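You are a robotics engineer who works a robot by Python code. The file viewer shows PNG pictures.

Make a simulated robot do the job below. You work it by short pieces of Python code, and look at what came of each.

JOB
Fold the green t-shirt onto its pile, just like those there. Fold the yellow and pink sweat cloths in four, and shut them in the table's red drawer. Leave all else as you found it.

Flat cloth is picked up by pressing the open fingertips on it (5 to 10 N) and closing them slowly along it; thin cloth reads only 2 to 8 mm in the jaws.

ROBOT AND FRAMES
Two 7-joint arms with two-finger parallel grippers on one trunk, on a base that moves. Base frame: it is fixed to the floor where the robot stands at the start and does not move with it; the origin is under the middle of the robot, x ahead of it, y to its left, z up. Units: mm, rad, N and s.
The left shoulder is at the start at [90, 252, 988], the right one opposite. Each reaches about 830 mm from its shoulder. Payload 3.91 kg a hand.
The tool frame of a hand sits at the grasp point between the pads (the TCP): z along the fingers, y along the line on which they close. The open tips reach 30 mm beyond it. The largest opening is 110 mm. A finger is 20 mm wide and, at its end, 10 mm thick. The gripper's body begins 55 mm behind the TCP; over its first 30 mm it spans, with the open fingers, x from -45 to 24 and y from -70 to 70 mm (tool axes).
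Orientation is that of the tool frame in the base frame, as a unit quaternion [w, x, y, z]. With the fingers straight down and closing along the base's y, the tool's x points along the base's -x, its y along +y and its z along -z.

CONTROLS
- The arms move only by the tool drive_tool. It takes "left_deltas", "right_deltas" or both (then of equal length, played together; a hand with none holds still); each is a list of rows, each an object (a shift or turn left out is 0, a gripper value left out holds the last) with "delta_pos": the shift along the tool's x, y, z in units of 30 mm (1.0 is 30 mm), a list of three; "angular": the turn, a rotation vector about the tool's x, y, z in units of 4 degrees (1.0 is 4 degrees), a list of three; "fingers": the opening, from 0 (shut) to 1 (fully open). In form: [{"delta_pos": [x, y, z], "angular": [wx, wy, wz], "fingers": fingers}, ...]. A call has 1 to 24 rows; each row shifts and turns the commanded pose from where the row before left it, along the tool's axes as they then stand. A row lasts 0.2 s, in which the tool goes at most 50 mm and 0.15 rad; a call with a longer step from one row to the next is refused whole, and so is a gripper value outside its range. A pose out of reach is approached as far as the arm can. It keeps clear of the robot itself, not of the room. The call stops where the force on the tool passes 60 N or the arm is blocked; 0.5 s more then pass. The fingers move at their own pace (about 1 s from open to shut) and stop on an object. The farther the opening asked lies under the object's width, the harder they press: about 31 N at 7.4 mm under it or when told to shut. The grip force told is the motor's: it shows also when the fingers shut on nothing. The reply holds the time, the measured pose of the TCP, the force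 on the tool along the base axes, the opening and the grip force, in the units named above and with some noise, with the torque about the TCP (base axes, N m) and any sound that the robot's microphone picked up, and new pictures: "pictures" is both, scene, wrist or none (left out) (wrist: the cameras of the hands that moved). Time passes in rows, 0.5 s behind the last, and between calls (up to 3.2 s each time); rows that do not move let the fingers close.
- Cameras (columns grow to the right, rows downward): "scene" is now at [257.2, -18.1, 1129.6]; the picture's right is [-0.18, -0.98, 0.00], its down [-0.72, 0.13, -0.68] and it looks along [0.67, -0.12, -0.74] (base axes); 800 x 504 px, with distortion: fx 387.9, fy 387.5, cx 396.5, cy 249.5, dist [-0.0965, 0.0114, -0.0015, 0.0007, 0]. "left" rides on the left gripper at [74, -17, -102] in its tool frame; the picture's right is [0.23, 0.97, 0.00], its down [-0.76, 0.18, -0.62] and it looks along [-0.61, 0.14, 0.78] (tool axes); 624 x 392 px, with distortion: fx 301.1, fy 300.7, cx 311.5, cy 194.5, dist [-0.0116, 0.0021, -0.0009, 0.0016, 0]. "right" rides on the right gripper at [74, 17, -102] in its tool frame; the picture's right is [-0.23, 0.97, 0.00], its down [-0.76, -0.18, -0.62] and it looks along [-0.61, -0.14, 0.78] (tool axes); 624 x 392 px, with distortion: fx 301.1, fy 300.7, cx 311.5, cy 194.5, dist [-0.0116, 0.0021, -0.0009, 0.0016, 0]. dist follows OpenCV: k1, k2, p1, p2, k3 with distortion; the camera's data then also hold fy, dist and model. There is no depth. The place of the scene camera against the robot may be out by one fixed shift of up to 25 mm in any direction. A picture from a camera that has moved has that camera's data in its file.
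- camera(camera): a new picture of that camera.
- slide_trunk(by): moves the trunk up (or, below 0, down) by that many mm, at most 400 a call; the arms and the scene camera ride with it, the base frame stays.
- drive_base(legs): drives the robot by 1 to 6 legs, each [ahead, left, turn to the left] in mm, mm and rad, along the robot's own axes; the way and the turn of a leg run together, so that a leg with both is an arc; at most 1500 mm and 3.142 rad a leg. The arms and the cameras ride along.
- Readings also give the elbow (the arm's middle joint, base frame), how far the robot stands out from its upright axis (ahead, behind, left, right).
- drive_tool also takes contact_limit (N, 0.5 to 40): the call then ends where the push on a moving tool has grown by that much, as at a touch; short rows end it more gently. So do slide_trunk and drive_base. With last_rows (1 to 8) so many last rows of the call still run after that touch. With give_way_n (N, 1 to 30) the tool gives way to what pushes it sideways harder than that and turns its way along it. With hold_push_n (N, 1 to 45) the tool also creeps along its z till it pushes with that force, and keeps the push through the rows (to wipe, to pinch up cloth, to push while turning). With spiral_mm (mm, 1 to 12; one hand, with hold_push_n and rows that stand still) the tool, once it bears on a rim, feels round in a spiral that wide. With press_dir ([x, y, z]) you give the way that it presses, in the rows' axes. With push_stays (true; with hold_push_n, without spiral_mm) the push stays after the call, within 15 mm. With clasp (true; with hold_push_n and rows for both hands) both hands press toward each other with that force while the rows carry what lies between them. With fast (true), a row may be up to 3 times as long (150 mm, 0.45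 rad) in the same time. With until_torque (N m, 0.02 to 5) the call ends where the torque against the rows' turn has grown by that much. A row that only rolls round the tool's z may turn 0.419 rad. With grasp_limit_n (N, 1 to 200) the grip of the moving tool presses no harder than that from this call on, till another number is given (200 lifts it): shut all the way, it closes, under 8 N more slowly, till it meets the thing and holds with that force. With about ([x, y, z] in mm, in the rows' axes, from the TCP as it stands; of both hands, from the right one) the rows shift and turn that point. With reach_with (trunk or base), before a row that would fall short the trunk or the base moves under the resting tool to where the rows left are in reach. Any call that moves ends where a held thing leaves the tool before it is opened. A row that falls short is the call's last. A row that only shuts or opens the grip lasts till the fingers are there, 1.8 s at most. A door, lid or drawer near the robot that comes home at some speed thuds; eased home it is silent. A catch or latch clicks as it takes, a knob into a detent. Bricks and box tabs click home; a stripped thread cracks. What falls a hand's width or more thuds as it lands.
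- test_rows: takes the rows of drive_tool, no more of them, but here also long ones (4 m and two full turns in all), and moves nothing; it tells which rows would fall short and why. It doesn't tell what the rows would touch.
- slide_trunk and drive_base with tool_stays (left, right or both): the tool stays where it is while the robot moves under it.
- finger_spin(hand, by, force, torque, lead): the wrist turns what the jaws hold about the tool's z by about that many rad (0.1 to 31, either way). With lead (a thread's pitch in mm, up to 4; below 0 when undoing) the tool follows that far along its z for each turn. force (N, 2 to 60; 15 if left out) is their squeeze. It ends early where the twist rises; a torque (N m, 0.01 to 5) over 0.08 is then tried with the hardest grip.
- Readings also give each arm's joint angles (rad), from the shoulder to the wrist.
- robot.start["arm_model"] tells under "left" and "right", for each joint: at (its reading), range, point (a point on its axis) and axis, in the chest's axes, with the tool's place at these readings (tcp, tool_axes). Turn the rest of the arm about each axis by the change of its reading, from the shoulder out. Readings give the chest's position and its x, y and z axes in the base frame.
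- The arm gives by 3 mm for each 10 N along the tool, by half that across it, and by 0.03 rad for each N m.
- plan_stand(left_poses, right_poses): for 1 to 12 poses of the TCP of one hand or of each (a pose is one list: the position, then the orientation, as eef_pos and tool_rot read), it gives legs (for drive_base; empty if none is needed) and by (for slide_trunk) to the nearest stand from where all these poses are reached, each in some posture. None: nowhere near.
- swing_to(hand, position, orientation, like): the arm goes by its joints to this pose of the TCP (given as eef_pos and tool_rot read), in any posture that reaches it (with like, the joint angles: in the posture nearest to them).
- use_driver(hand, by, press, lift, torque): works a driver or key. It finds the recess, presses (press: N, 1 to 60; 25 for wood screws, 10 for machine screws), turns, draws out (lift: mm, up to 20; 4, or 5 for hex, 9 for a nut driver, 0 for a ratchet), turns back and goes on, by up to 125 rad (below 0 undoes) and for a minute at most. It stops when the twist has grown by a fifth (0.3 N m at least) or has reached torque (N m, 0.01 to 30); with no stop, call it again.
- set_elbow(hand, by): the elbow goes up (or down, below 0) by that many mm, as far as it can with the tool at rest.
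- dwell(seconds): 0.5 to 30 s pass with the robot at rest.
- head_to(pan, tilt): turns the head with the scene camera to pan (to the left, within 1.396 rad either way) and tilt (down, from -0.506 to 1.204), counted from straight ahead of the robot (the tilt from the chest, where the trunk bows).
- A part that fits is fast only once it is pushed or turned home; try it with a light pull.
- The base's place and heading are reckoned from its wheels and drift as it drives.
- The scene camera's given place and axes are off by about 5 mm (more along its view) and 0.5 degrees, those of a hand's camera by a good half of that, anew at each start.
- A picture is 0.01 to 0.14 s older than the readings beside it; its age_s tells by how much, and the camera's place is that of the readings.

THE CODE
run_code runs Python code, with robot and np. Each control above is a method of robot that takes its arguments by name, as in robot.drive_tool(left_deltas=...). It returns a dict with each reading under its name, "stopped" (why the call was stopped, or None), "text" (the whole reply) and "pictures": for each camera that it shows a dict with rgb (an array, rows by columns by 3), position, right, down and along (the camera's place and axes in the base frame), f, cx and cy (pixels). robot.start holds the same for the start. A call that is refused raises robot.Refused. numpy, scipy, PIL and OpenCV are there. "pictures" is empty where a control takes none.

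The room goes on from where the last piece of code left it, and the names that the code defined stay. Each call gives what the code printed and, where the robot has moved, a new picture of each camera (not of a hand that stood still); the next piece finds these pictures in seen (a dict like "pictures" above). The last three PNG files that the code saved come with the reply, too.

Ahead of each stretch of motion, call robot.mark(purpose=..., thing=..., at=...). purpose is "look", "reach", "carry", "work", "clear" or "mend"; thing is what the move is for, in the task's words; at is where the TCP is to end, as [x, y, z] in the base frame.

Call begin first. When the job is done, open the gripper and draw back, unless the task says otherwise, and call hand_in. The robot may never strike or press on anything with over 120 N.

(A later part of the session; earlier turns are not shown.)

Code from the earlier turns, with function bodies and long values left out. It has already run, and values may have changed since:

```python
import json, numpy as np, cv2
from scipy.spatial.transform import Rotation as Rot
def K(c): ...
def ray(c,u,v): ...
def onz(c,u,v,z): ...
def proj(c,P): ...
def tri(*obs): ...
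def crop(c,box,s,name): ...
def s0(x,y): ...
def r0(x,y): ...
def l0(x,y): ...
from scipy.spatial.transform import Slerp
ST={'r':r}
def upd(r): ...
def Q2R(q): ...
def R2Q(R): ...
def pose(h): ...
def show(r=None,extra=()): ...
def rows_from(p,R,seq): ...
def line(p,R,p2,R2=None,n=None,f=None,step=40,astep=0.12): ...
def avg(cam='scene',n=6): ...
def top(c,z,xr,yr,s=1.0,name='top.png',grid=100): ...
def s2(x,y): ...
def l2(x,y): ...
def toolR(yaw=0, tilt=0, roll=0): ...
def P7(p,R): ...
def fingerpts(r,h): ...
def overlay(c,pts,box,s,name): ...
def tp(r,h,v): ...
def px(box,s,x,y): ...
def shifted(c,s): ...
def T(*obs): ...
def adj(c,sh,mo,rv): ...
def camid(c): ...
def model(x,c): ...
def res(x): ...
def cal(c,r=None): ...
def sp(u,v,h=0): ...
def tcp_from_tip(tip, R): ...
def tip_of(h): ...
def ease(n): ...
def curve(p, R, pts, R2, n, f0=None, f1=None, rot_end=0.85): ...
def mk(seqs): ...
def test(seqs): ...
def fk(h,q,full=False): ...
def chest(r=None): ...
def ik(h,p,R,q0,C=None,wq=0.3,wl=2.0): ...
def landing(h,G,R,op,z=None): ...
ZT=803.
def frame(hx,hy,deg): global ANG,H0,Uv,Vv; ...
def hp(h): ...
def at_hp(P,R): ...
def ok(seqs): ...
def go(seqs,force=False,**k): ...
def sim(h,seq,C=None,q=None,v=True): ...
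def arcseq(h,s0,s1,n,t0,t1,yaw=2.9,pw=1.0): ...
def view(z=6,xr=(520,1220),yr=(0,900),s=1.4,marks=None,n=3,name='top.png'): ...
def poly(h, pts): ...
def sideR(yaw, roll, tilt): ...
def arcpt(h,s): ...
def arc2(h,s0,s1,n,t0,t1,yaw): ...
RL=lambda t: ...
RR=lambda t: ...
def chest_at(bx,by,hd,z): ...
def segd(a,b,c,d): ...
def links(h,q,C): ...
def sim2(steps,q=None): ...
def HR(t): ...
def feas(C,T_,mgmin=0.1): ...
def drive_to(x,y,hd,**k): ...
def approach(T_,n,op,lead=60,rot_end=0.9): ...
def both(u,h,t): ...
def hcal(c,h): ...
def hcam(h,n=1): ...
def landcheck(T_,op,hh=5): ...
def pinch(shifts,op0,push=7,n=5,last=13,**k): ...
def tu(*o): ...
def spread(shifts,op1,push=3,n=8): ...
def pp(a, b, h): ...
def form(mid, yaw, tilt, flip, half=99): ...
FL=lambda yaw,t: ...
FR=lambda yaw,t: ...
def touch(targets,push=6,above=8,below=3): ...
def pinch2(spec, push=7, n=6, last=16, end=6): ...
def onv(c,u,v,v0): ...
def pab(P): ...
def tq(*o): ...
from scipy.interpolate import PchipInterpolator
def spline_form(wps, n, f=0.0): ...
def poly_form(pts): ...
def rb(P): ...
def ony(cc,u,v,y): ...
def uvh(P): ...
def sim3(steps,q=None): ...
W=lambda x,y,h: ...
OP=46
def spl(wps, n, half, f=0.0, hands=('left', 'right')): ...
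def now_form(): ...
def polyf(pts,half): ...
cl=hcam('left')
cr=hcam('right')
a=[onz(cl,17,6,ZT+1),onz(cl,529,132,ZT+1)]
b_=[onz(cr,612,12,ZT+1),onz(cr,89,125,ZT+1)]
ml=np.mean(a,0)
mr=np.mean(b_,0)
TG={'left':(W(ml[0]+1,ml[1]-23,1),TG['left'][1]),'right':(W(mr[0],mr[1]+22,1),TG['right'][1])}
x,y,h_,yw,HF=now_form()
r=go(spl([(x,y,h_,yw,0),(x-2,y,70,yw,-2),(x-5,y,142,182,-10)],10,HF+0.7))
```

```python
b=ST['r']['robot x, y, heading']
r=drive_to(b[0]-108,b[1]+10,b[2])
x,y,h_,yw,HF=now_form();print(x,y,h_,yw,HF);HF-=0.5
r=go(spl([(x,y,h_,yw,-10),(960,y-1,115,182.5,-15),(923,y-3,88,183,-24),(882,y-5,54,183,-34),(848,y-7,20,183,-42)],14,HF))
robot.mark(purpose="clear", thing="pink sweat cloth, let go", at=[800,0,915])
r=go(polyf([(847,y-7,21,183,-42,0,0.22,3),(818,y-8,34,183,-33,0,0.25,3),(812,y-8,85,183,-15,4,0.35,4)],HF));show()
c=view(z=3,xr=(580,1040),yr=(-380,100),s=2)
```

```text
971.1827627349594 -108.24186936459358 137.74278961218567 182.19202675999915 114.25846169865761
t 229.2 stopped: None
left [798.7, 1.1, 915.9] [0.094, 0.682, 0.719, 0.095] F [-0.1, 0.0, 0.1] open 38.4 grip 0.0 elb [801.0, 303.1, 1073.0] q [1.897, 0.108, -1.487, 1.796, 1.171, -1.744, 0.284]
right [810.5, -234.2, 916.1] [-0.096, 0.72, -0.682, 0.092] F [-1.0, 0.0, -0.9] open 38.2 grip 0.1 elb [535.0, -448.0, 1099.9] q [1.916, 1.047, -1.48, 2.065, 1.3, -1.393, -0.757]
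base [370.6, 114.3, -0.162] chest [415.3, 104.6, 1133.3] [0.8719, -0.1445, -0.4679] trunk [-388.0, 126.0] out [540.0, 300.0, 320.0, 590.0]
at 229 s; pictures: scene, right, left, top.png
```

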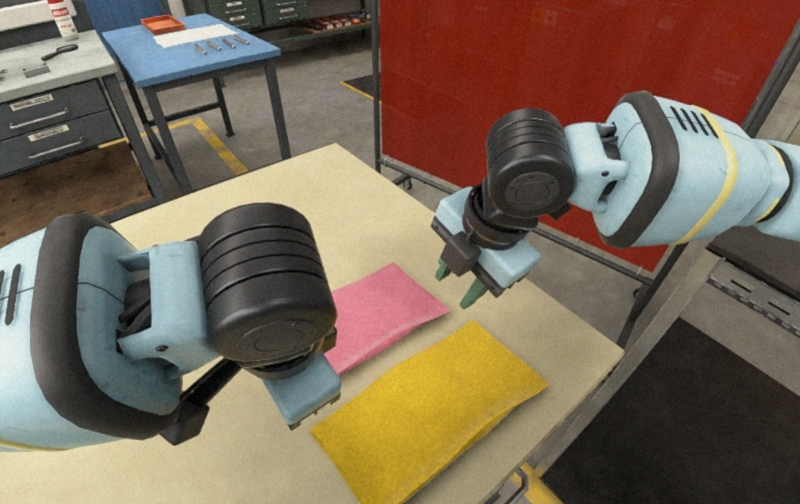

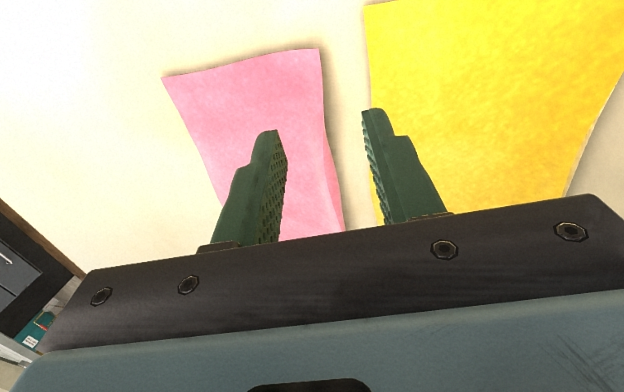

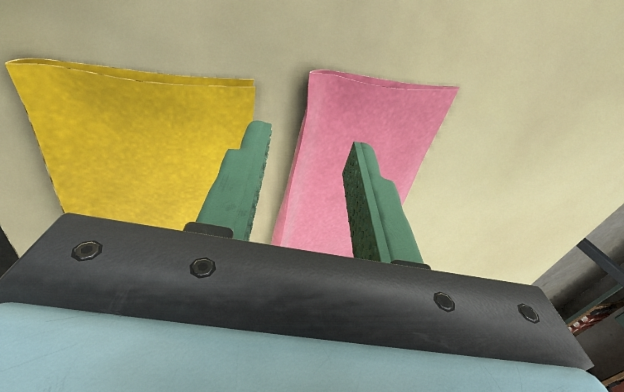

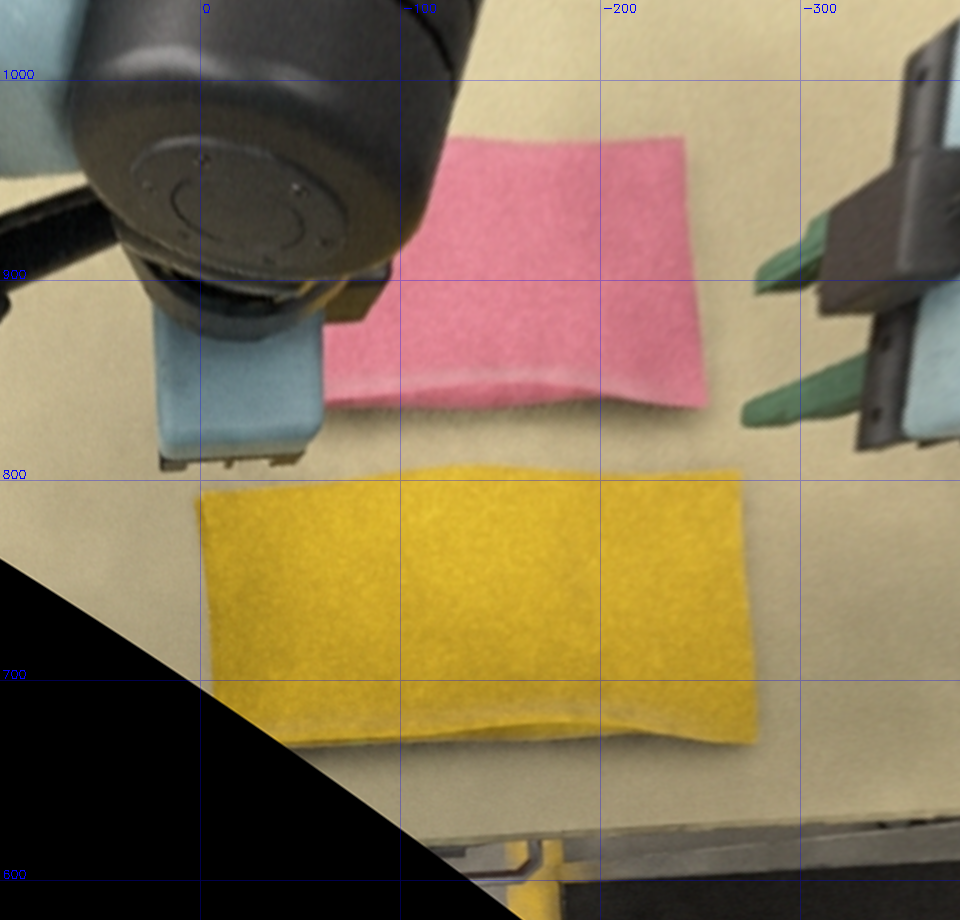

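```python
def RH(t): return sideR(2.7,90,t)
def CL(t,yaw=2.7): return sideR(yaw+90,-90,t)   # closing along y; t>0 points the fingers to the left
for B in((235,190,0.03),(225,160,0.0)):
    C=chest_at(*B,1133)
    sim3([('mid',C,{'right':(np.array([560,-150,800.]),RH(45))}),('pre',C,{'right':(np.array([570,-135,725.]),RH(72))}),('grip',C,{'right':(np.array([618,-133,706.]),RH(72))}),('pull',C,{'right':(np.array([490,-139,706.]),RH(72))}),('open',C,{'right':(np.array([358,-145,706.]),RH(72))}),
     ('off',C,{'right':(np.array([320,-147,720.]),RH(70))}),('up',C,{'right':(np.array([400,-147,860.]),sideR(2.7,60,40))}),('yel',C,{'right':(W(738,-137,1),CL(0))}),('hang',C,{'right':(np.array([515,70,840.]),CL(8))}),('lay',C,{'right':(np.array([520,-40,710.]),CL(38))}),('pink',C,{'right':(W(903,-115,1),CL(0))}),('lay2',C,{'right':(np.array([525,-180,710.]),CL(36))}),('lay2b',C,{'right':(np.array([525,-170,710.]),CL(-35))})])
```

```text
mid | r err34 mg0.00 q[ 1.4  1.7 -1.9  2.5 -0.4 -0.8  0.2] elb[ 306. -394. 1120.]
pre | r err0 mg0.32 q[ 1.   1.3 -2.   2.2 -1.2 -1.4  0.6] elb[ 366. -367. 1007.]
grip | r err0 mg0.42 q[ 1.   1.2 -1.9  2.1 -1.1 -1.3  0.7] elb[ 382. -358.  993.]
pull | r err0 mg0.38 q[ 0.7  1.2 -1.9  2.1 -1.4 -1.5  0.7] elb[ 338. -364.  988.]
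open | r err0 mg0.24 q[ 0.4  1.2 -1.9  2.  -1.6 -1.8  0.7] elb[ 285. -354.  966.]
off | r err0 mg0.22 q[ 0.2  1.2 -1.9  2.  -1.7 -1.8  0.7] elb[ 263. -357.  977.]
up | r err82 mg0.00 q[-0.1  1.9 -1.5  2.5 -1.5 -1.3  1.5] elb[ 358. -385. 1183.]
yel | r err0 mg0.29 q[-0.7  2.3  0.7  1.8  1.7 -1.   0.7] elb[ 535. -294. 1196.]
hang | r err11 mg0.00 q[-0.8  2.5  1.   2.5  1.4 -1.   1.8] elb[ 589. -229. 1184.]
lay | r err0 mg0.32 q[-0.8  2.2  0.1  2.2  0.8  0.1  1.5] elb[ 515. -319. 1156.]
pink | r err8 mg0.00 q[-1.2  2.6  1.3  1.   1.7 -1.3  0.4] elb[ 606. -208. 1097.]
lay2 | r err0 mg0.09 q[-1.1  1.5  0.7  1.9  2.1 -0.7 -0.2] elb[ 325. -393. 1102.]
lay2b | r err0 mg0.00 q[-1.2  2.3  0.7  2.3  0.9 -1.6  1.7] elb[ 554. -282. 1084.]
mid | r err39 mg0.00 q[ 1.2  1.5 -1.7  2.5 -0.3 -1.   0.1] elb[ 323. -422. 1080.]
pre | r err0 mg0.30 q[ 0.9  1.2 -1.8  2.2 -1.1 -1.3  0.5] elb[ 346. -389.  981.]
grip | r err0 mg0.42 q[ 1.   1.1 -1.7  2.1 -1.  -1.2  0.5] elb[ 363. -378.  968.]
pull | r err0 mg0.35 q[ 0.7  1.2 -1.8  2.2 -1.3 -1.5  0.6] elb[ 313. -387.  968.]
open | r err0 mg0.31 q[ 0.4  1.1 -1.9  2.1 -1.6 -1.7  0.6] elb[ 259. -379.  955.]
off | r err0 mg0.29 q[ 0.2  1.1 -1.8  2.1 -1.7 -1.7  0.6] elb[ 237. -382.  966.]
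up | r err101 mg0.00 q[-0.1  1.7 -1.4  2.5 -1.5 -1.3  1.3] elb[ 310. -425. 1144.]
yel | r err0 mg0.09 q[ 1.2  0.7 -0.6  1.7  1.  -1.9  0.6] elb[ 484. -288.  935.]
hang | r err0 mg0.01 q[ 1.2  0.5 -1.   2.5  1.1 -2.   1.6] elb[ 502. -228.  904.]
lay | r err0 mg0.32 q[ 0.7  1.2 -0.9  2.2  1.4 -0.8  0.6] elb[ 333. -393.  985.]
pink | r err0 mg0.46 q[ 1.8  0.3 -1.2  0.7  1.2 -1.6  0.3] elb[ 602. -179. 1042.]
lay2 | r err0 mg0.53 q[ 1.2  1.5 -1.5  2.   2.  -0.7 -0. ] elb[ 325. -422. 1088.]
lay2b | r err0 mg0.08 q[ 1.4  0.9 -1.8  2.3  0.7 -1.9  1.4] elb[ 475. -334.  986.]
at 229 s; pictures: none, as the robot has not moved
```

```python
for B in((140,150,0.0),):
    C=chest_at(*B,1133)
    sim3([('start',C,{'right':(np.array([640,-110,888.]),sideR(12,90,15))}),('mid',C,{'right':(np.array([560,-125,810.]),RH(40))}),('pre',C,{'right':(np.array([570,-120,725.]),RH(72))}),('grip',C,{'right':(np.array([618,-118,706.]),RH(72))}),('pull',C,{'right':(np.array([490,-124,706.]),RH(72))}),('open',C,{'right':(np.array([358,-130,706.]),RH(72))}),
     ('off',C,{'right':(np.array([322,-132,718.]),RH(66))}),('up0',C,{'right':(np.array([325,-150,790.]),RH(20))}),('up',C,{'right':(np.array([450,-150,830.]),sideR(2.7,60,0))}),('yel',C,{'right':(W(738,-137,1),CL(0))}),('hang',C,{'right':(np.array([515,70,840.]),CL(8))}),('lay',C,{'right':(np.array([520,-40,710.]),CL(38))}),('hang2',C,{'right':(np.array([520,-80,840.]),CL(8))}),('lay2',C,{'right':(np.array([525,-180,710.]),CL(36))}),('lay2b',C,{'right':(np.array([525,-170,710.]),CL(-35))})])
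    sim3([('park',C,{'left':(np.array([540,430,880.]),sideR(0,-60,10))})])
```

```text
start | r err0 mg0.45 q[ 1.9  1.  -1.5  2.1  1.3 -1.4 -0.7] elb[ 402. -371. 1100.]
mid | r err0 mg0.01 q[ 1.5  1.3 -1.6  2.5  0.3 -1.2 -0.1] elb[ 312. -411. 1055.]
pre | r err0 mg0.40 q[ 1.1  1.1 -1.8  2.1 -0.9 -1.3  0.5] elb[ 310. -379.  969.]
grip | r err0 mg0.55 q[ 1.2  1.  -1.7  2.  -0.8 -1.2  0.5] elb[ 329. -363.  957.]
pull | r err0 mg0.37 q[ 0.9  1.1 -1.8  2.1 -1.1 -1.4  0.5] elb[ 273. -383.  956.]
open | r err0 mg0.36 q[ 0.6  1.1 -1.9  2.2 -1.4 -1.6  0.5] elb[ 216. -386.  948.]
off | r err0 mg0.26 q[ 0.5  1.2 -1.9  2.3 -1.4 -1.6  0.5] elb[ 197. -396.  965.]
up0 | r err100 mg0.00 q[ 0.2  1.7 -1.   2.5 -0.1 -0.7  0.1] elb[ 224. -435. 1133.]
up | r err0 mg0.02 q[-0.2  2.3  0.2  2.5  1.4 -0.8  0.2] elb[ 373. -348. 1274.]
yel | r err0 mg0.00 q[-0.9  2.6  0.9  1.3  1.9 -1.1  0.5] elb[ 494. -264. 1164.]
hang | r err0 mg0.00 q[-1.   2.6  1.3  2.2  1.5 -1.2  1.6] elb[ 499. -259. 1135.]
lay | r err0 mg0.00 q[-1.2  2.1  0.8  2.   2.  -0.4  0.4] elb[ 403. -369. 1090.]
hang2 | r err0 mg0.24 q[-0.6  2.2  0.8  2.3  1.6 -1.   1.2] elb[ 405. -357. 1203.]
lay2 | r err0 mg0.05 q[-1.1  1.9  0.8  1.8  2.3 -0.7 -0.1] elb[ 332. -410. 1101.]
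lay2b | r err0 mg0.01 q[-1.1  2.6  0.8  2.   1.1 -1.5  1.5] elb[ 493. -270. 1099.]
park | l err0 mg0.15 q[ 1.8  1.2 -1.4  2.4  1.3 -1.5  0.1] elb[ 353.  700. 1096.]
at 229 s; pictures: none, as the robot has not moved
```

```python
for B in((135,255,0.0),):
    C=chest_at(*B,1133)
    sim3([('start',C,{'right':(np.array([640,-10,888.]),sideR(12,90,15))}),('mid',C,{'right':(np.array([555,-130,815.]),RH(38))}),('pre',C,{'right':(np.array([570,-138,725.]),RH(72))}),('grip',C,{'right':(np.array([618,-135,706.]),RH(72))}),('pull',C,{'right':(np.array([490,-141,706.]),RH(72))}),('open',C,{'right':(np.array([358,-147,706.]),RH(72))}),
     ('off',C,{'right':(np.array([322,-150,718.]),RH(68))}),('up0',C,{'right':(np.array([325,-215,810.]),RH(50))}),('up1',C,{'right':(np.array([450,-220,840.]),sideR(2.7,60,25))}),('up2',C,{'right':(np.array([600,-170,850.]),sideR(2.7,30,10))}),('yel',C,{'right':(W(738,-137,1),CL(0))}),('hang',C,{'right':(np.array([515,70,840.]),CL(8))}),('lay',C,{'right':(np.array([520,-40,710.]),CL(38))}),('hang2',C,{'right':(np.array([520,-80,840.]),CL(8))}),('lay2',C,{'right':(np.array([525,-180,710.]),CL(36))})])
    sim3([('park',C,{'left':(np.array([560,500,890.]),sideR(0,-60,10))})])
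```

```text
start | r err0 mg0.47 q[ 1.9  1.  -1.5  2.   1.3 -1.4 -0.8] elb[ 396. -266. 1100.]
mid | r err0 mg0.13 q[ 1.7  1.6 -1.7  2.4  0.5 -0.8 -0.4] elb[ 214. -331. 1112.]
pre | r err0 mg0.52 q[ 1.2  1.3 -1.9  2.  -1.1 -1.   0.8] elb[ 266. -313. 1036.]
grip | r err0 mg0.66 q[ 1.2  1.2 -1.8  1.9 -1.  -0.9  0.8] elb[ 291. -299. 1014.]
pull | r err0 mg0.49 q[ 1.   1.4 -1.9  2.  -1.2 -1.2  0.9] elb[ 242. -316. 1032.]
open | r err0 mg0.48 q[ 0.7  1.4 -2.   2.  -1.5 -1.5  0.9] elb[ 209. -318. 1030.]
off | r err0 mg0.41 q[ 0.6  1.4 -2.   2.1 -1.5 -1.5  0.9] elb[ 197. -323. 1050.]
up0 | r err0 mg0.11 q[ 0.5  2.  -1.7  2.4 -1.5 -1.   1.1] elb[ 194. -308. 1246.]
up1 | r err0 mg0.11 q[ 0.2  2.4 -0.8  2.4 -0.6 -0.3  1.6] elb[ 284. -238. 1339.]
up2 | r err0 mg0.00 q[-0.2  2.6 -0.2  2.  -0.8  0.3  2.8] elb[ 392. -182. 1324.]
yel | r err22 mg0.00 q[-0.7  2.6  0.4  1.1 -0.6  0.9  3. ] elb[ 478. -169. 1192.]
hang | r err51 mg0.00 q[-0.3  2.6  0.1  2.3 -0.3  0.2  3. ] elb[ 414. -176. 1308.]
lay | r err0 mg0.34 q[-0.8  2.2  0.3  1.8 -0.2  0.5  2.5] elb[ 399. -264. 1150.]
hang2 | r err15 mg0.00 q[-0.1  2.6 -0.2  2.1 -0.4  0.4  3. ] elb[ 388. -182. 1329.]
lay2 | r err0 mg0.39 q[-0.8  2.1  0.2  1.5 -0.2  0.8  2.3] elb[ 364. -287. 1147.]
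park | l err0 mg0.23 q[ 1.9  1.  -1.4  2.3  1.3 -1.6  0.2] elb[ 391.  779. 1091.]
at 229 s; pictures: none, as the robot has not moved
```

```python
C=chest_at(135,250,0,1133)
sim3([('mid',C,{'right':(np.array([555,-130,815.]),RH(38))}),('pre',C,{'right':(np.array([570,-138,725.]),RH(72))}),('open',C,{'right':(np.array([358,-147,706.]),RH(72))}),
     ('off',C,{'right':(np.array([322,-150,718.]),RH(70))}),('up0',C,{'right':(np.array([335,-190,825.]),RH(72))}),('up1',C,{'right':(np.array([480,-190,845.]),RH(62))}),('up2',C,{'right':(np.array([600,-165,860.]),sideR(2.7,70,35))}),('up3',C,{'right':(np.array([700,-145,860.]),sideR(2.7,30,10))}),('yel',C,{'right':(W(738,-137,1),CL(0))}),('hang',C,{'right':(np.array([515,70,840.]),CL(8))}),('lay',C,{'right':(np.array([520,-40,710.]),CL(38))}),('hang2',C,{'right':(np.array([520,-80,840.]),CL(8))}),('lay2',C,{'right':(np.array([525,-180,710.]),CL(36))})])
robot.mark(purpose="reach", thing="red drawer, handle", at=[600,-135,715])
r=drive_to(135,250,0.0);show()
r=upd(robot.head_to(pan=-0.6,tilt=0.9))
```

```text
mid | r err0 mg0.12 q[ 1.7  1.6 -1.7  2.4  0.5 -0.8 -0.4] elb[ 218. -335. 1111.]
pre | r err0 mg0.51 q[ 1.2  1.3 -1.9  2.  -1.  -1.   0.8] elb[ 267. -317. 1034.]
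open | r err0 mg0.47 q[ 0.8  1.4 -2.1  2.  -1.5 -1.5  0.9] elb[ 213. -322. 1027.]
off | r err0 mg0.43 q[ 0.6  1.4 -2.   2.1 -1.5 -1.5  0.9] elb[ 200. -325. 1040.]
up0 | r err0 mg0.20 q[ 0.6  1.8 -1.9  2.3 -1.6 -1.5  1. ] elb[ 185. -333. 1165.]
up1 | r err0 mg0.07 q[ 0.7  1.9 -1.4  2.4 -1.  -0.8  0.9] elb[ 184. -324. 1212.]
up2 | r err0 mg0.11 q[-0.1  2.5 -0.3  2.2 -0.1 -0.3  1.3] elb[ 357. -221. 1322.]
up3 | r err0 mg0.00 q[-0.4  2.6  0.2  1.6 -0.8  0.6  2.8] elb[ 434. -179. 1283.]
yel | r err24 mg0.00 q[-0.7  2.6  0.4  1.1 -0.6  0.9  3. ] elb[ 478. -174. 1192.]
hang | r err52 mg0.00 q[-0.3  2.6  0.1  2.3 -0.3  0.2  3. ] elb[ 415. -181. 1306.]
lay | r err0 mg0.34 q[-0.8  2.2  0.3  1.8 -0.2  0.5  2.5] elb[ 401. -267. 1150.]
hang2 | r err16 mg0.00 q[-0.2  2.6 -0.2  2.2 -0.4  0.4  3. ] elb[ 388. -187. 1328.]
lay2 | r err0 mg0.39 q[-0.8  2.1  0.2  1.5 -0.2  0.8  2.4] elb[ 365. -292. 1147.]
t 231.5 stopped: None
left [579.9, 207.8, 915.7] [0.084, 0.622, 0.772, 0.101] F [-0.3, 0.0, 0.5] open 38.4 grip 0.2 elb [533.9, 505.0, 1073.1] q [1.895, 0.11, -1.487, 1.796, 1.173, -1.745, 0.283]
right [630.0, -22.5, 916.6] [-0.103, 0.772, -0.621, 0.085] F [-1.0, -0.2, -0.7] open 38.2 grip 0.1 elb [393.1, -277.9, 1099.9] q [1.916, 1.044, -1.478, 2.063, 1.299, -1.393, -0.756]
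base [137.2, 244.4, -0.008] chest [185.0, 247.5, 1133.3] [0.884, -0.0025, -0.4674] trunk [-388.0, 126.0] out [540.0, 300.0, 320.0, 590.0]
at 233 s; pictures: scene, right, left
```

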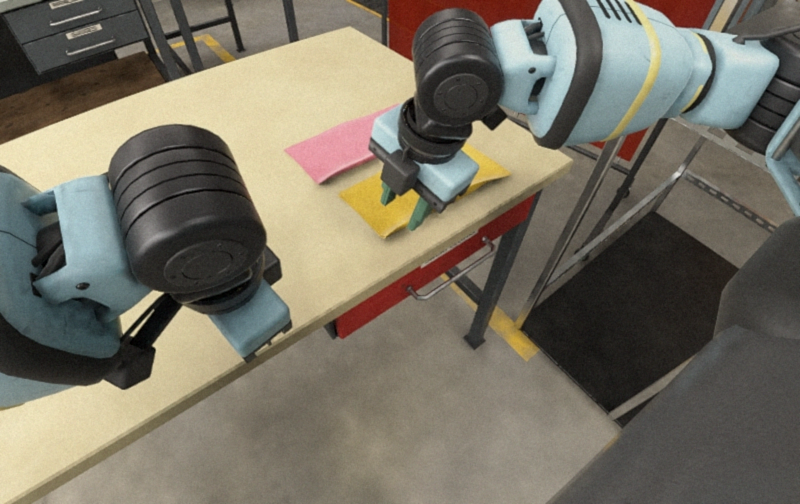

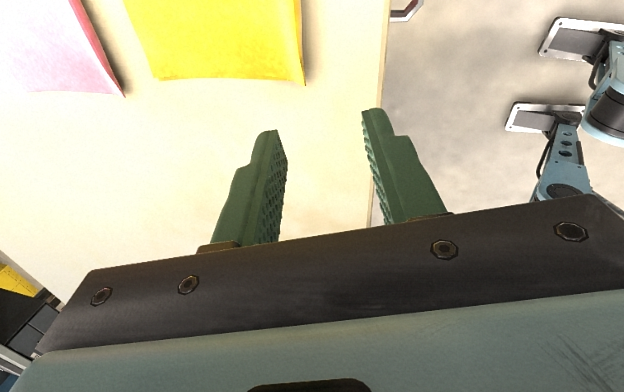

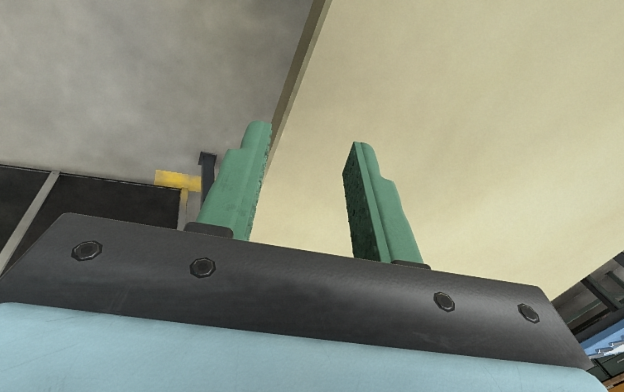

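```python
c=cal(avg(n=5));cr=hcam('right',2);S11=c
crop(c,(320,190,560,350),5,'b.png')
for n,(u,v) in dict(baseL=(410,290),baseR=(484,240),barL=(425,298),barR=(493,251),barM=(462,274)).items(): print(n,onz(c,u,v,711).round())
print('edge',onz(c,573,160,803).round(),onz(c,330,311,803).round())
print(tri((c,493,251),(cr,408,14)))
```

```text
baseL [622. -29. 711.]
baseR [ 634. -204.  711.]
barL [595. -40. 711.]
barR [ 605. -200.  711.]
barM [ 598. -121.  711.]
edge [ 636. -412.  803.] [607. 114. 803.]
(array([574.7, -86.8, 847.4]), [37.3, 37.3])
at 233 s; pictures: b.png
```

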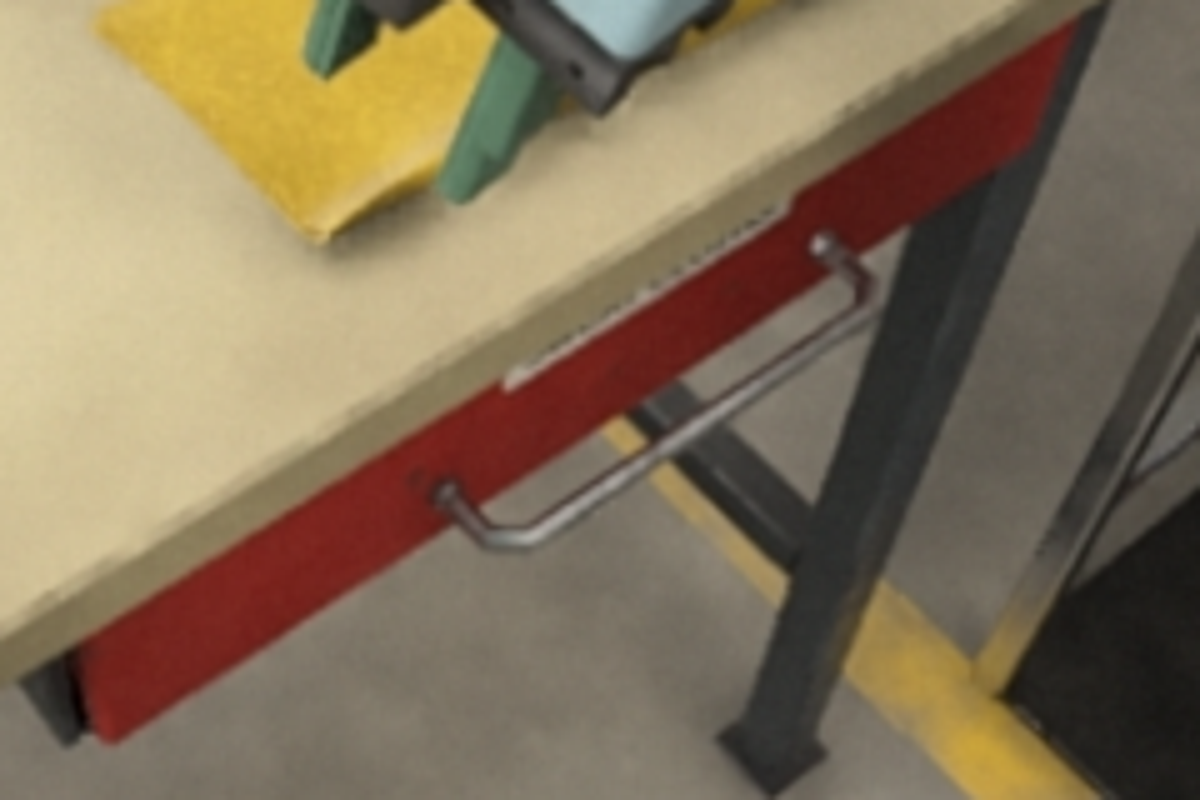

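```python
def spath(h,wps,n):
    # smooth path through (held point, R, fingers)
    P=np.array([hp(h)]+[w[0] for w in wps],float);Rs=Rot.concatenate([pose(h)[1]]+[w[1] for w in wps]);F=[ST['r'][h+'_opening']/110]+[w[2] for w in wps]
    ang=np.array([(Rs[i].inv()*Rs[i+1]).magnitude() for i in range(len(wps))])
    s=np.r_[0,np.cumsum(np.maximum(np.linalg.norm(np.diff(P,axis=0),axis=1),ang*330))];I=PchipInterpolator(s,P);SL=Slerp(s,Rs);out=[]
    t=np.arange(1,n+1)/n
    for e in t*t*(3-2*t)*0.4+0.6*t:
        x=min(e*s[-1],s[-1]);R=SL(x);f=float(np.interp(x,s,F))
        out.append((at_hp(I(x),R),R,0.0 if all(w[2]==0 for w in wps) else f))
    return out
RH=lambda t:sideR(3,90,t)
robot.mark(purpose="reach", thing="red drawer, handle", at=[588,-127,714])
seqs={'right':spath('right',[([575,-105,845],sideR(5,90,28),0.33),([548,-128,775],RH(52),0.33),([566,-128,722],RH(72),0.33)],15),
      'left':spath('left',[([570,470,905],sideR(5,-90,8),0.35)],15)}
r=go(seqs);show()
```

```text
t 236.0 stopped: None
left [565.8, 469.7, 934.9] [0.048, 0.673, 0.736, 0.053] F [0.1, 0.0, 0.0] open 38.4 grip 0.0 elb [422.1, 750.1, 1086.1] q [1.859, 0.937, -1.342, 2.229, 1.377, -1.669, -0.22]
right [537.8, -130.3, 731.3] [-0.428, 0.588, -0.555, 0.403] F [-1.6, -0.9, -3.9] open 35.2 grip 0.1 elb [273.8, -317.0, 1029.1] q [1.23, 1.292, -1.927, 2.018, -1.049, -1.065, 0.764]
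base [136.9, 244.5, -0.008] chest [185.3, 247.4, 1132.8] [0.8835, -0.0024, -0.4685] trunk [-388.0, 126.0] out [480.0, 300.0, 570.0, 640.0]
at 236 s; pictures: scene, right, left
```

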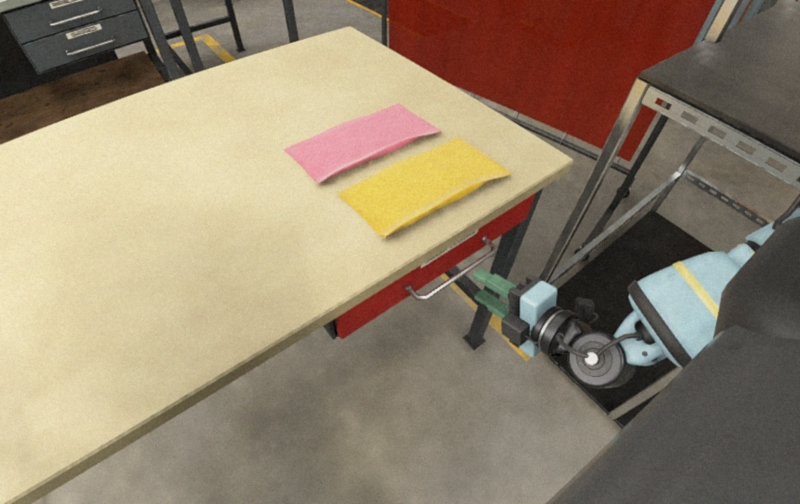

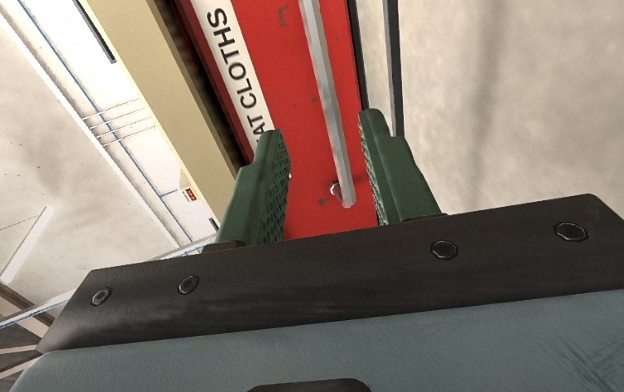

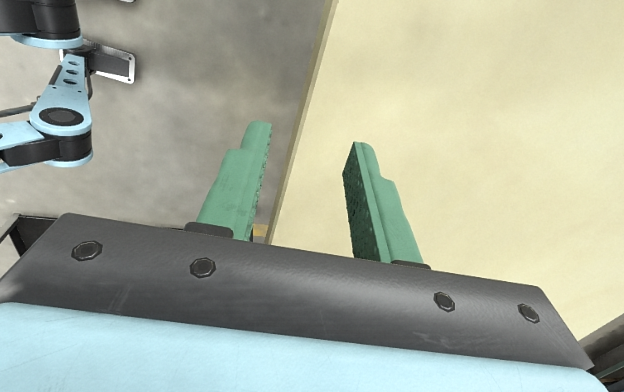

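```python
c=cal(avg(n=4));cr=hcam('right',2);S12=c
def plane(c,a,b):
    o,d1=ray(c,*a);_,d2=ray(c,*b);n=np.cross(d1,d2);n/=np.linalg.norm(n);return n,n@o
n1,k1=plane(cr,(309,2),(346,190));n2,k2=plane(c,(320+535/5,190+535/5),(320+855/5,190+318/5))
for y in(-60,-128,-180):
    xz=np.linalg.solve([[n1[0],n1[2]],[n2[0],n2[2]]],[k1-n1[1]*y,k2-n2[1]*y]);print(y,xz.round(1))
print(tri((cr,336,190),(c,409,288.5)))
top(c,ZT+3,(580,1040),(-380,100),2,'top.png');
```

```text
-60 [598. 706.]
-128 [601.8 705.5]
-180 [604.7 705. ]
(array([630.7, -33.9, 703.6]), [2.3, 2.3])
at 236 s; pictures: top.png
```

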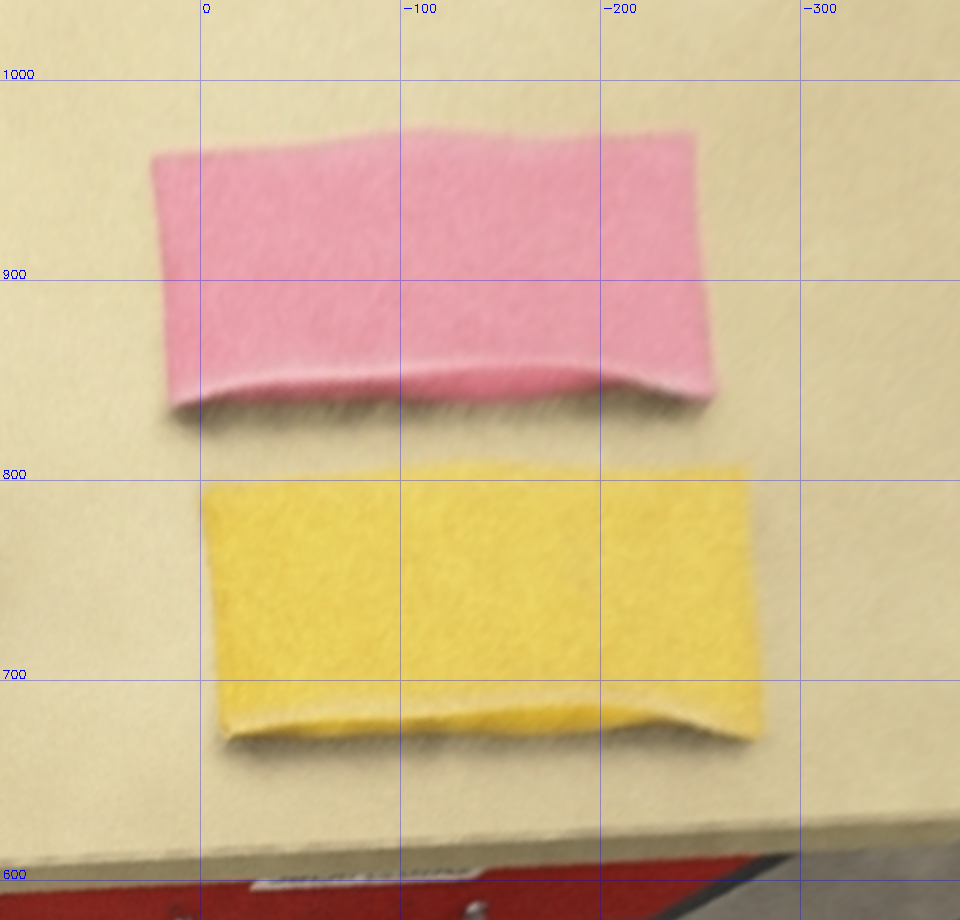

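```python
Dv=np.array([np.cos(np.radians(3)),np.sin(np.radians(3)),0])
HB=np.array([617,-127,700.6])
r=go({'right':spath('right',[([592,-128,709],RH(72),0.33),(HB,RH(72),0.33)],6)},contact_limit=8)
r=upd(robot.drive_tool(right_deltas=[{'fingers':0.0},{},{}]));show()
robot.mark(purpose="work", thing="red drawer, pull it open", at=(at_hp(HB,RH(72))-Dv*265).round().tolist())
P0=hp('right');R_=pose('right')[1]
r=go({'right':[(at_hp(P0-Dv*d,R_),R_,0.0) for d in(4,10,18,28,40)]},give_way_n=8);show()
```

```text
t 240.7 stopped: None
left [566.1, 469.2, 935.0] [0.047, 0.673, 0.736, 0.054] F [0.0, 0.0, 0.2] open 38.4 grip 0.1 elb [422.0, 749.0, 1086.0] q [1.859, 0.935, -1.342, 2.229, 1.375, -1.669, -0.218]
right [587.6, -128.6, 709.9] [-0.425, 0.587, -0.557, 0.405] F [-3.1, -0.4, -3.9] open 9.8 grip 30.9 elb [301.0, -301.9, 1007.1] q [1.253, 1.183, -1.869, 1.862, -0.981, -0.99, 0.775]
base [136.9, 244.5, -0.008] chest [185.5, 247.4, 1132.9] [0.8834, -0.0023, -0.4686] trunk [-388.0, 126.0] out [480.0, 300.0, 570.0, 620.0]
t 242.1 stopped: None
left [566.7, 469.6, 934.3] [0.046, 0.673, 0.736, 0.053] F [-0.1, 0.0, 0.4] open 38.4 grip 0.1 elb [422.2, 750.2, 1086.1] q [1.857, 0.937, -1.342, 2.229, 1.375, -1.669, -0.22]
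right [555.6, -130.5, 709.5] [-0.426, 0.586, -0.556, 0.407] F [11.0, 0.3, -6.2] open 9.8 grip 31.1 elb [284.9, -307.9, 1011.0] q [1.19, 1.223, -1.876, 1.918, -1.042, -1.049, 0.785]
base [136.9, 244.5, -0.007] chest [186.5, 247.2, 1133.0] [0.8829, -0.0021, -0.4696] trunk [-388.0, 126.0] out [480.0, 300.0, 570.0, 630.0]
at 242 s; pictures: scene, right
```

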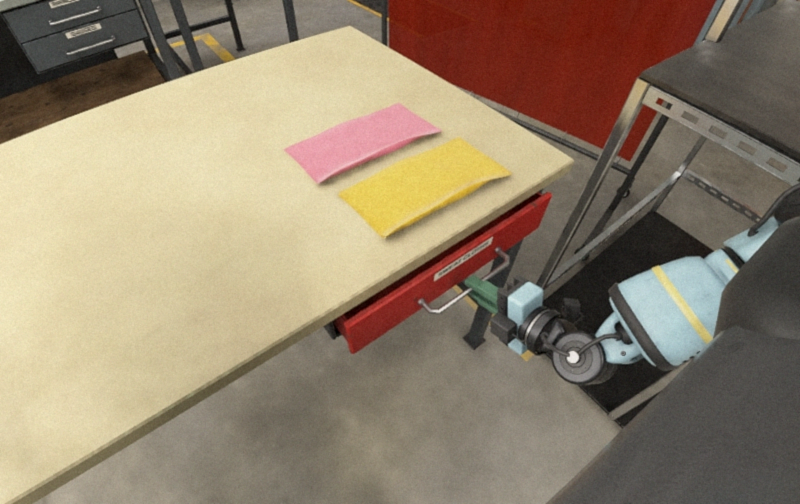

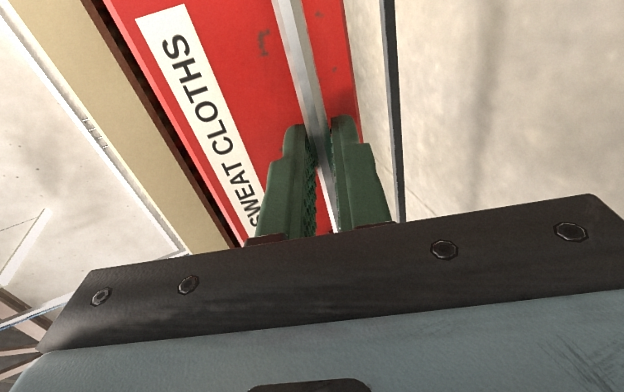

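```python
P1=hp('right');R_=pose('right')[1]
r=go({'right':[(at_hp(P1-Dv*235*e,R_),R_,0.0) for e in ease(18)]},give_way_n=8);show();print(P0-hp('right'))
c=cal(avg(n=4));S13=c;crop(c,(320,180,680,480),3,'a.png')
```

```text
t 246.2 stopped: None
left [566.8, 469.2, 934.3] [0.046, 0.673, 0.736, 0.053] F [0.0, -0.2, 0.4] open 38.4 grip 0.1 elb [422.2, 750.2, 1086.1] q [1.857, 0.937, -1.342, 2.229, 1.375, -1.669, -0.22]
right [321.0, -142.3, 707.9] [-0.424, 0.586, -0.557, 0.407] F [11.8, -1.8, -10.6] open 9.8 grip 31.3 elb [214.0, -320.1, 1013.7] q [0.717, 1.316, -2.033, 2.025, -1.461, -1.539, 0.873]
base [136.9, 244.5, -0.007] chest [186.6, 246.8, 1133.0] [0.8829, -0.0019, -0.4696] trunk [-388.0, 126.0] out [480.0, 300.0, 570.0, 640.0]
[266.57604158  13.82704736   1.94521443]
at 246 s; pictures: scene, right, a.png
```

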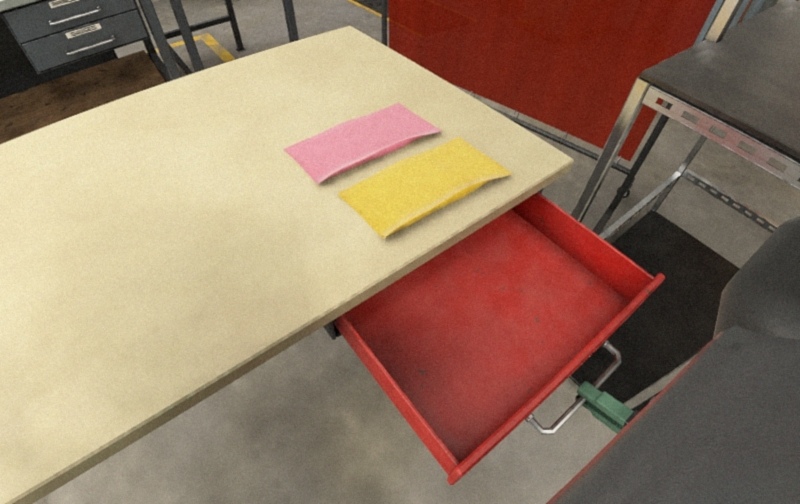

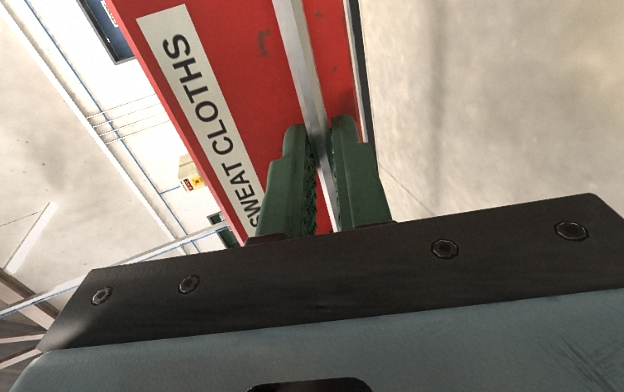

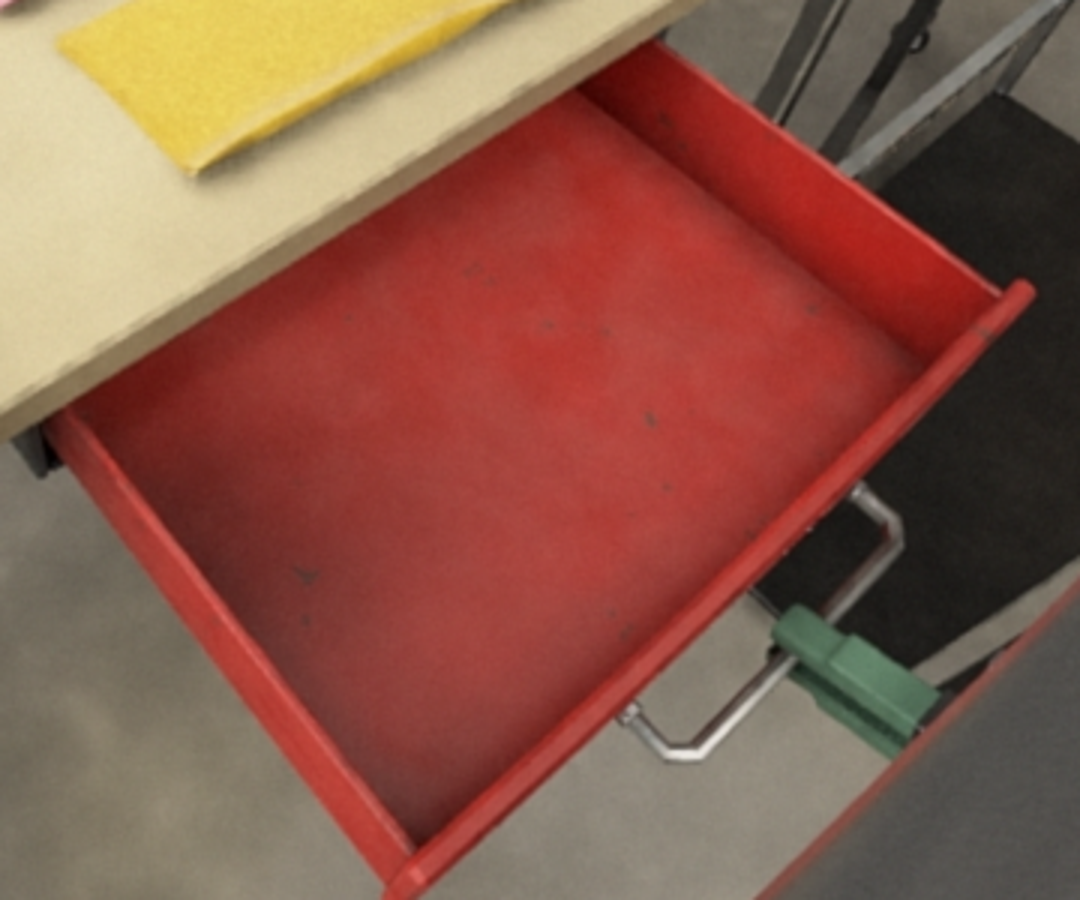

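```python
def onplane(c,u,v,n,P):
    o,d=ray(c,u,v);return (o+d*((np.array(P)-o)@n/(d@n))).round()
a3=lambda x,y:(320+x/3-.33,180+y/3-.33)
F0=np.array([636,-128,0])-Dv*265
print('front top R',onplane(c,*a3(1032,292),Dv,F0),'L',onplane(c,*a3(418,880),Dv,F0),'handle base',onplane(c,*a3(625,715),Dv,F0))
print('wall R top at front',onplane(c,*a3(1000,296),Dv,F0+Dv*12),'wall L top',onplane(c,*a3(412,852),Dv,F0+Dv*12))
Lv=np.array([-Dv[1],Dv[0],0])
wr=onplane(c,*a3(1000,296),Dv,F0+Dv*12)
print('right wall top far',onplane(c,*a3(660,42),Lv,wr),'floor line',onplane(c,*a3(582,92),Lv,wr+Lv*3),onplane(c,*a3(925,365),Lv,wr+Lv*3))
wl=onplane(c,*a3(412,852),Dv,F0+Dv*12);print('left wall top far',onplane(c,*a3(68,408),Lv,wl))
def simseq(h,seq,C=None,wq=6.0,wl=0.3):
    q=np.array(ST['r'][h+'_joint angles'])
    for p,R,_ in seq:
        q,ep,er,mg,el=ik(h,p,R,q,C,wq=wq,wl=wl);print(p.round(),round(ep),round(mg,2),q.round(1),el.round())
CL=lambda t,yaw=3:sideR(yaw+90,-90,t)
YC=W(739,-139,1)
s1=spath('right',[(hp('right')-Dv*8+[0,0,3],RH(72),0.3),([318,-146,716],RH(72),0.33),([318,-175,800],RH(72),0.4),([400,-190,850],RH(66),0.45),([560,-175,870],sideR(3,80,42),0.5),([690,-148,870],sideR(3,35,12),0.55),(YC+[0,0,35],CL(0),0.55)],24)
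print(ok({'right':s1}));simseq('right',s1)
```

```text
front top R [ 371. -133.  963.] L [ 356.  145. 1042.] handle base [ 380. -306.   84.]
wall R top at front [ 393. -321.  779.] wall L top [371.  94. 810.]
right wall top far [ 621. -309.  782.] floor line [ 658. -304.  711.] [ 398. -318.  708.]
left wall top far [588. 105. 811.]
NOT OK: right hand would fall short: row 8, 9, 10, 11, 12, 13, 14, 15, 16, 17, 18, 19 (row 8: joint 4 at its end (1 is at the shoulder); short by 34.0 mm and 0.087 rad; another posture of the arm reaches the last pose; with reach_with the robot looks for a place from which the rows are in reach)
False
[ 296. -145.  718.] 0 0.42 [ 0.7  1.3 -2.1  2.  -1.5 -1.6  0.9] [ 208. -323. 1019.]
[ 290. -152.  738.] 0 0.41 [ 0.7  1.4 -2.1  2.1 -1.5 -1.6  0.9] [ 203. -328. 1038.]
[ 290. -163.  770.] 0 0.34 [ 0.7  1.5 -2.1  2.2 -1.6 -1.6  0.9] [ 197. -336. 1075.]
[ 290. -175.  803.] 0 0.26 [ 0.7  1.6 -2.1  2.3 -1.6 -1.5  0.9] [ 189. -339. 1117.]
[ 302. -183.  829.] 0 0.18 [ 0.7  1.8 -2.   2.3 -1.6 -1.4  1. ] [ 183. -337. 1159.]
[ 341. -189.  851.] 0 0.09 [ 0.7  1.9 -1.9  2.4 -1.5 -1.2  1. ] [ 176. -329. 1203.]
[ 383. -191.  865.] 0 0.02 [ 0.7  2.  -1.7  2.5 -1.4 -1.   1. ] [ 171. -321. 1228.]
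[ 429. -188.  876.] 5 0.0 [ 0.8  2.  -1.5  2.5 -1.1 -0.8  1. ] [ 174. -316. 1242.]
[ 479. -183.  885.] 2 0.0 [ 0.6  2.1 -1.1  2.5 -0.6 -0.6  0.8] [ 202. -312. 1255.]
[ 523. -178.  891.] 0 0.07 [ 0.3  2.1 -0.6  2.4 -0.2 -0.5  0.8] [ 254. -297. 1279.]
[ 555. -173.  893.] 0 0.15 [ 0.1  2.3 -0.4  2.4 -0.  -0.5  0.8] [ 300. -271. 1301.]
[ 581. -168.  894.] 0 0.19 [ 0.   2.4 -0.3  2.3  0.2 -0.4  0.9] [ 337. -242. 1317.]
[ 605. -163.  896.] 0 0.06 [-0.1  2.5 -0.2  2.2  0.3 -0.3  1. ] [ 370. -207. 1331.]
[ 626. -159.  897.] 1 0.0 [-0.1  2.6 -0.1  2.1  0.8 -0.2  0.7] [ 387. -191. 1332.]
[ 645. -155.  898.] 0 0.08 [-0.2  2.5 -0.   2.   1.5 -0.3  0.1] [ 388. -208. 1314.]
[ 662. -152.  899.] 0 0.14 [-0.2  2.4  0.1  1.9  1.8 -0.5 -0.1] [ 393. -222. 1293.]
[ 677. -149.  899.] 0 0.16 [-0.3  2.4  0.2  1.8  2.  -0.6 -0.2] [ 403. -224. 1278.]
[ 690. -147.  899.] 0 0.14 [-0.4  2.4  0.3  1.7  2.1 -0.7 -0.1] [ 416. -217. 1270.]
[ 702. -145.  896.] 0 0.1 [-0.4  2.5  0.3  1.6  2.1 -0.7 -0.1] [ 430. -206. 1264.]
[ 712. -143.  892.] 0 0.06 [-0.5  2.5  0.4  1.5  2.2 -0.8 -0. ] [ 443. -196. 1257.]
[ 721. -141.  886.] 0 0.03 [-0.5  2.5  0.4  1.4  2.2 -0.8  0. ] [ 454. -188. 1248.]
[ 728. -140.  880.] 0 0.01 [-0.6  2.6  0.4  1.4  2.3 -0.9  0.1] [ 464. -180. 1239.]
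[ 734. -139.  874.] 0 0.0 [-0.6  2.6  0.4  1.3  2.3 -0.9  0.1] [ 471. -177. 1227.]
[ 739. -139.  869.] 0 0.0 [-0.7  2.6  0.5  1.2  2.3 -1.   0.2] [ 476. -176. 1216.]
at 246 s; pictures: scene
```

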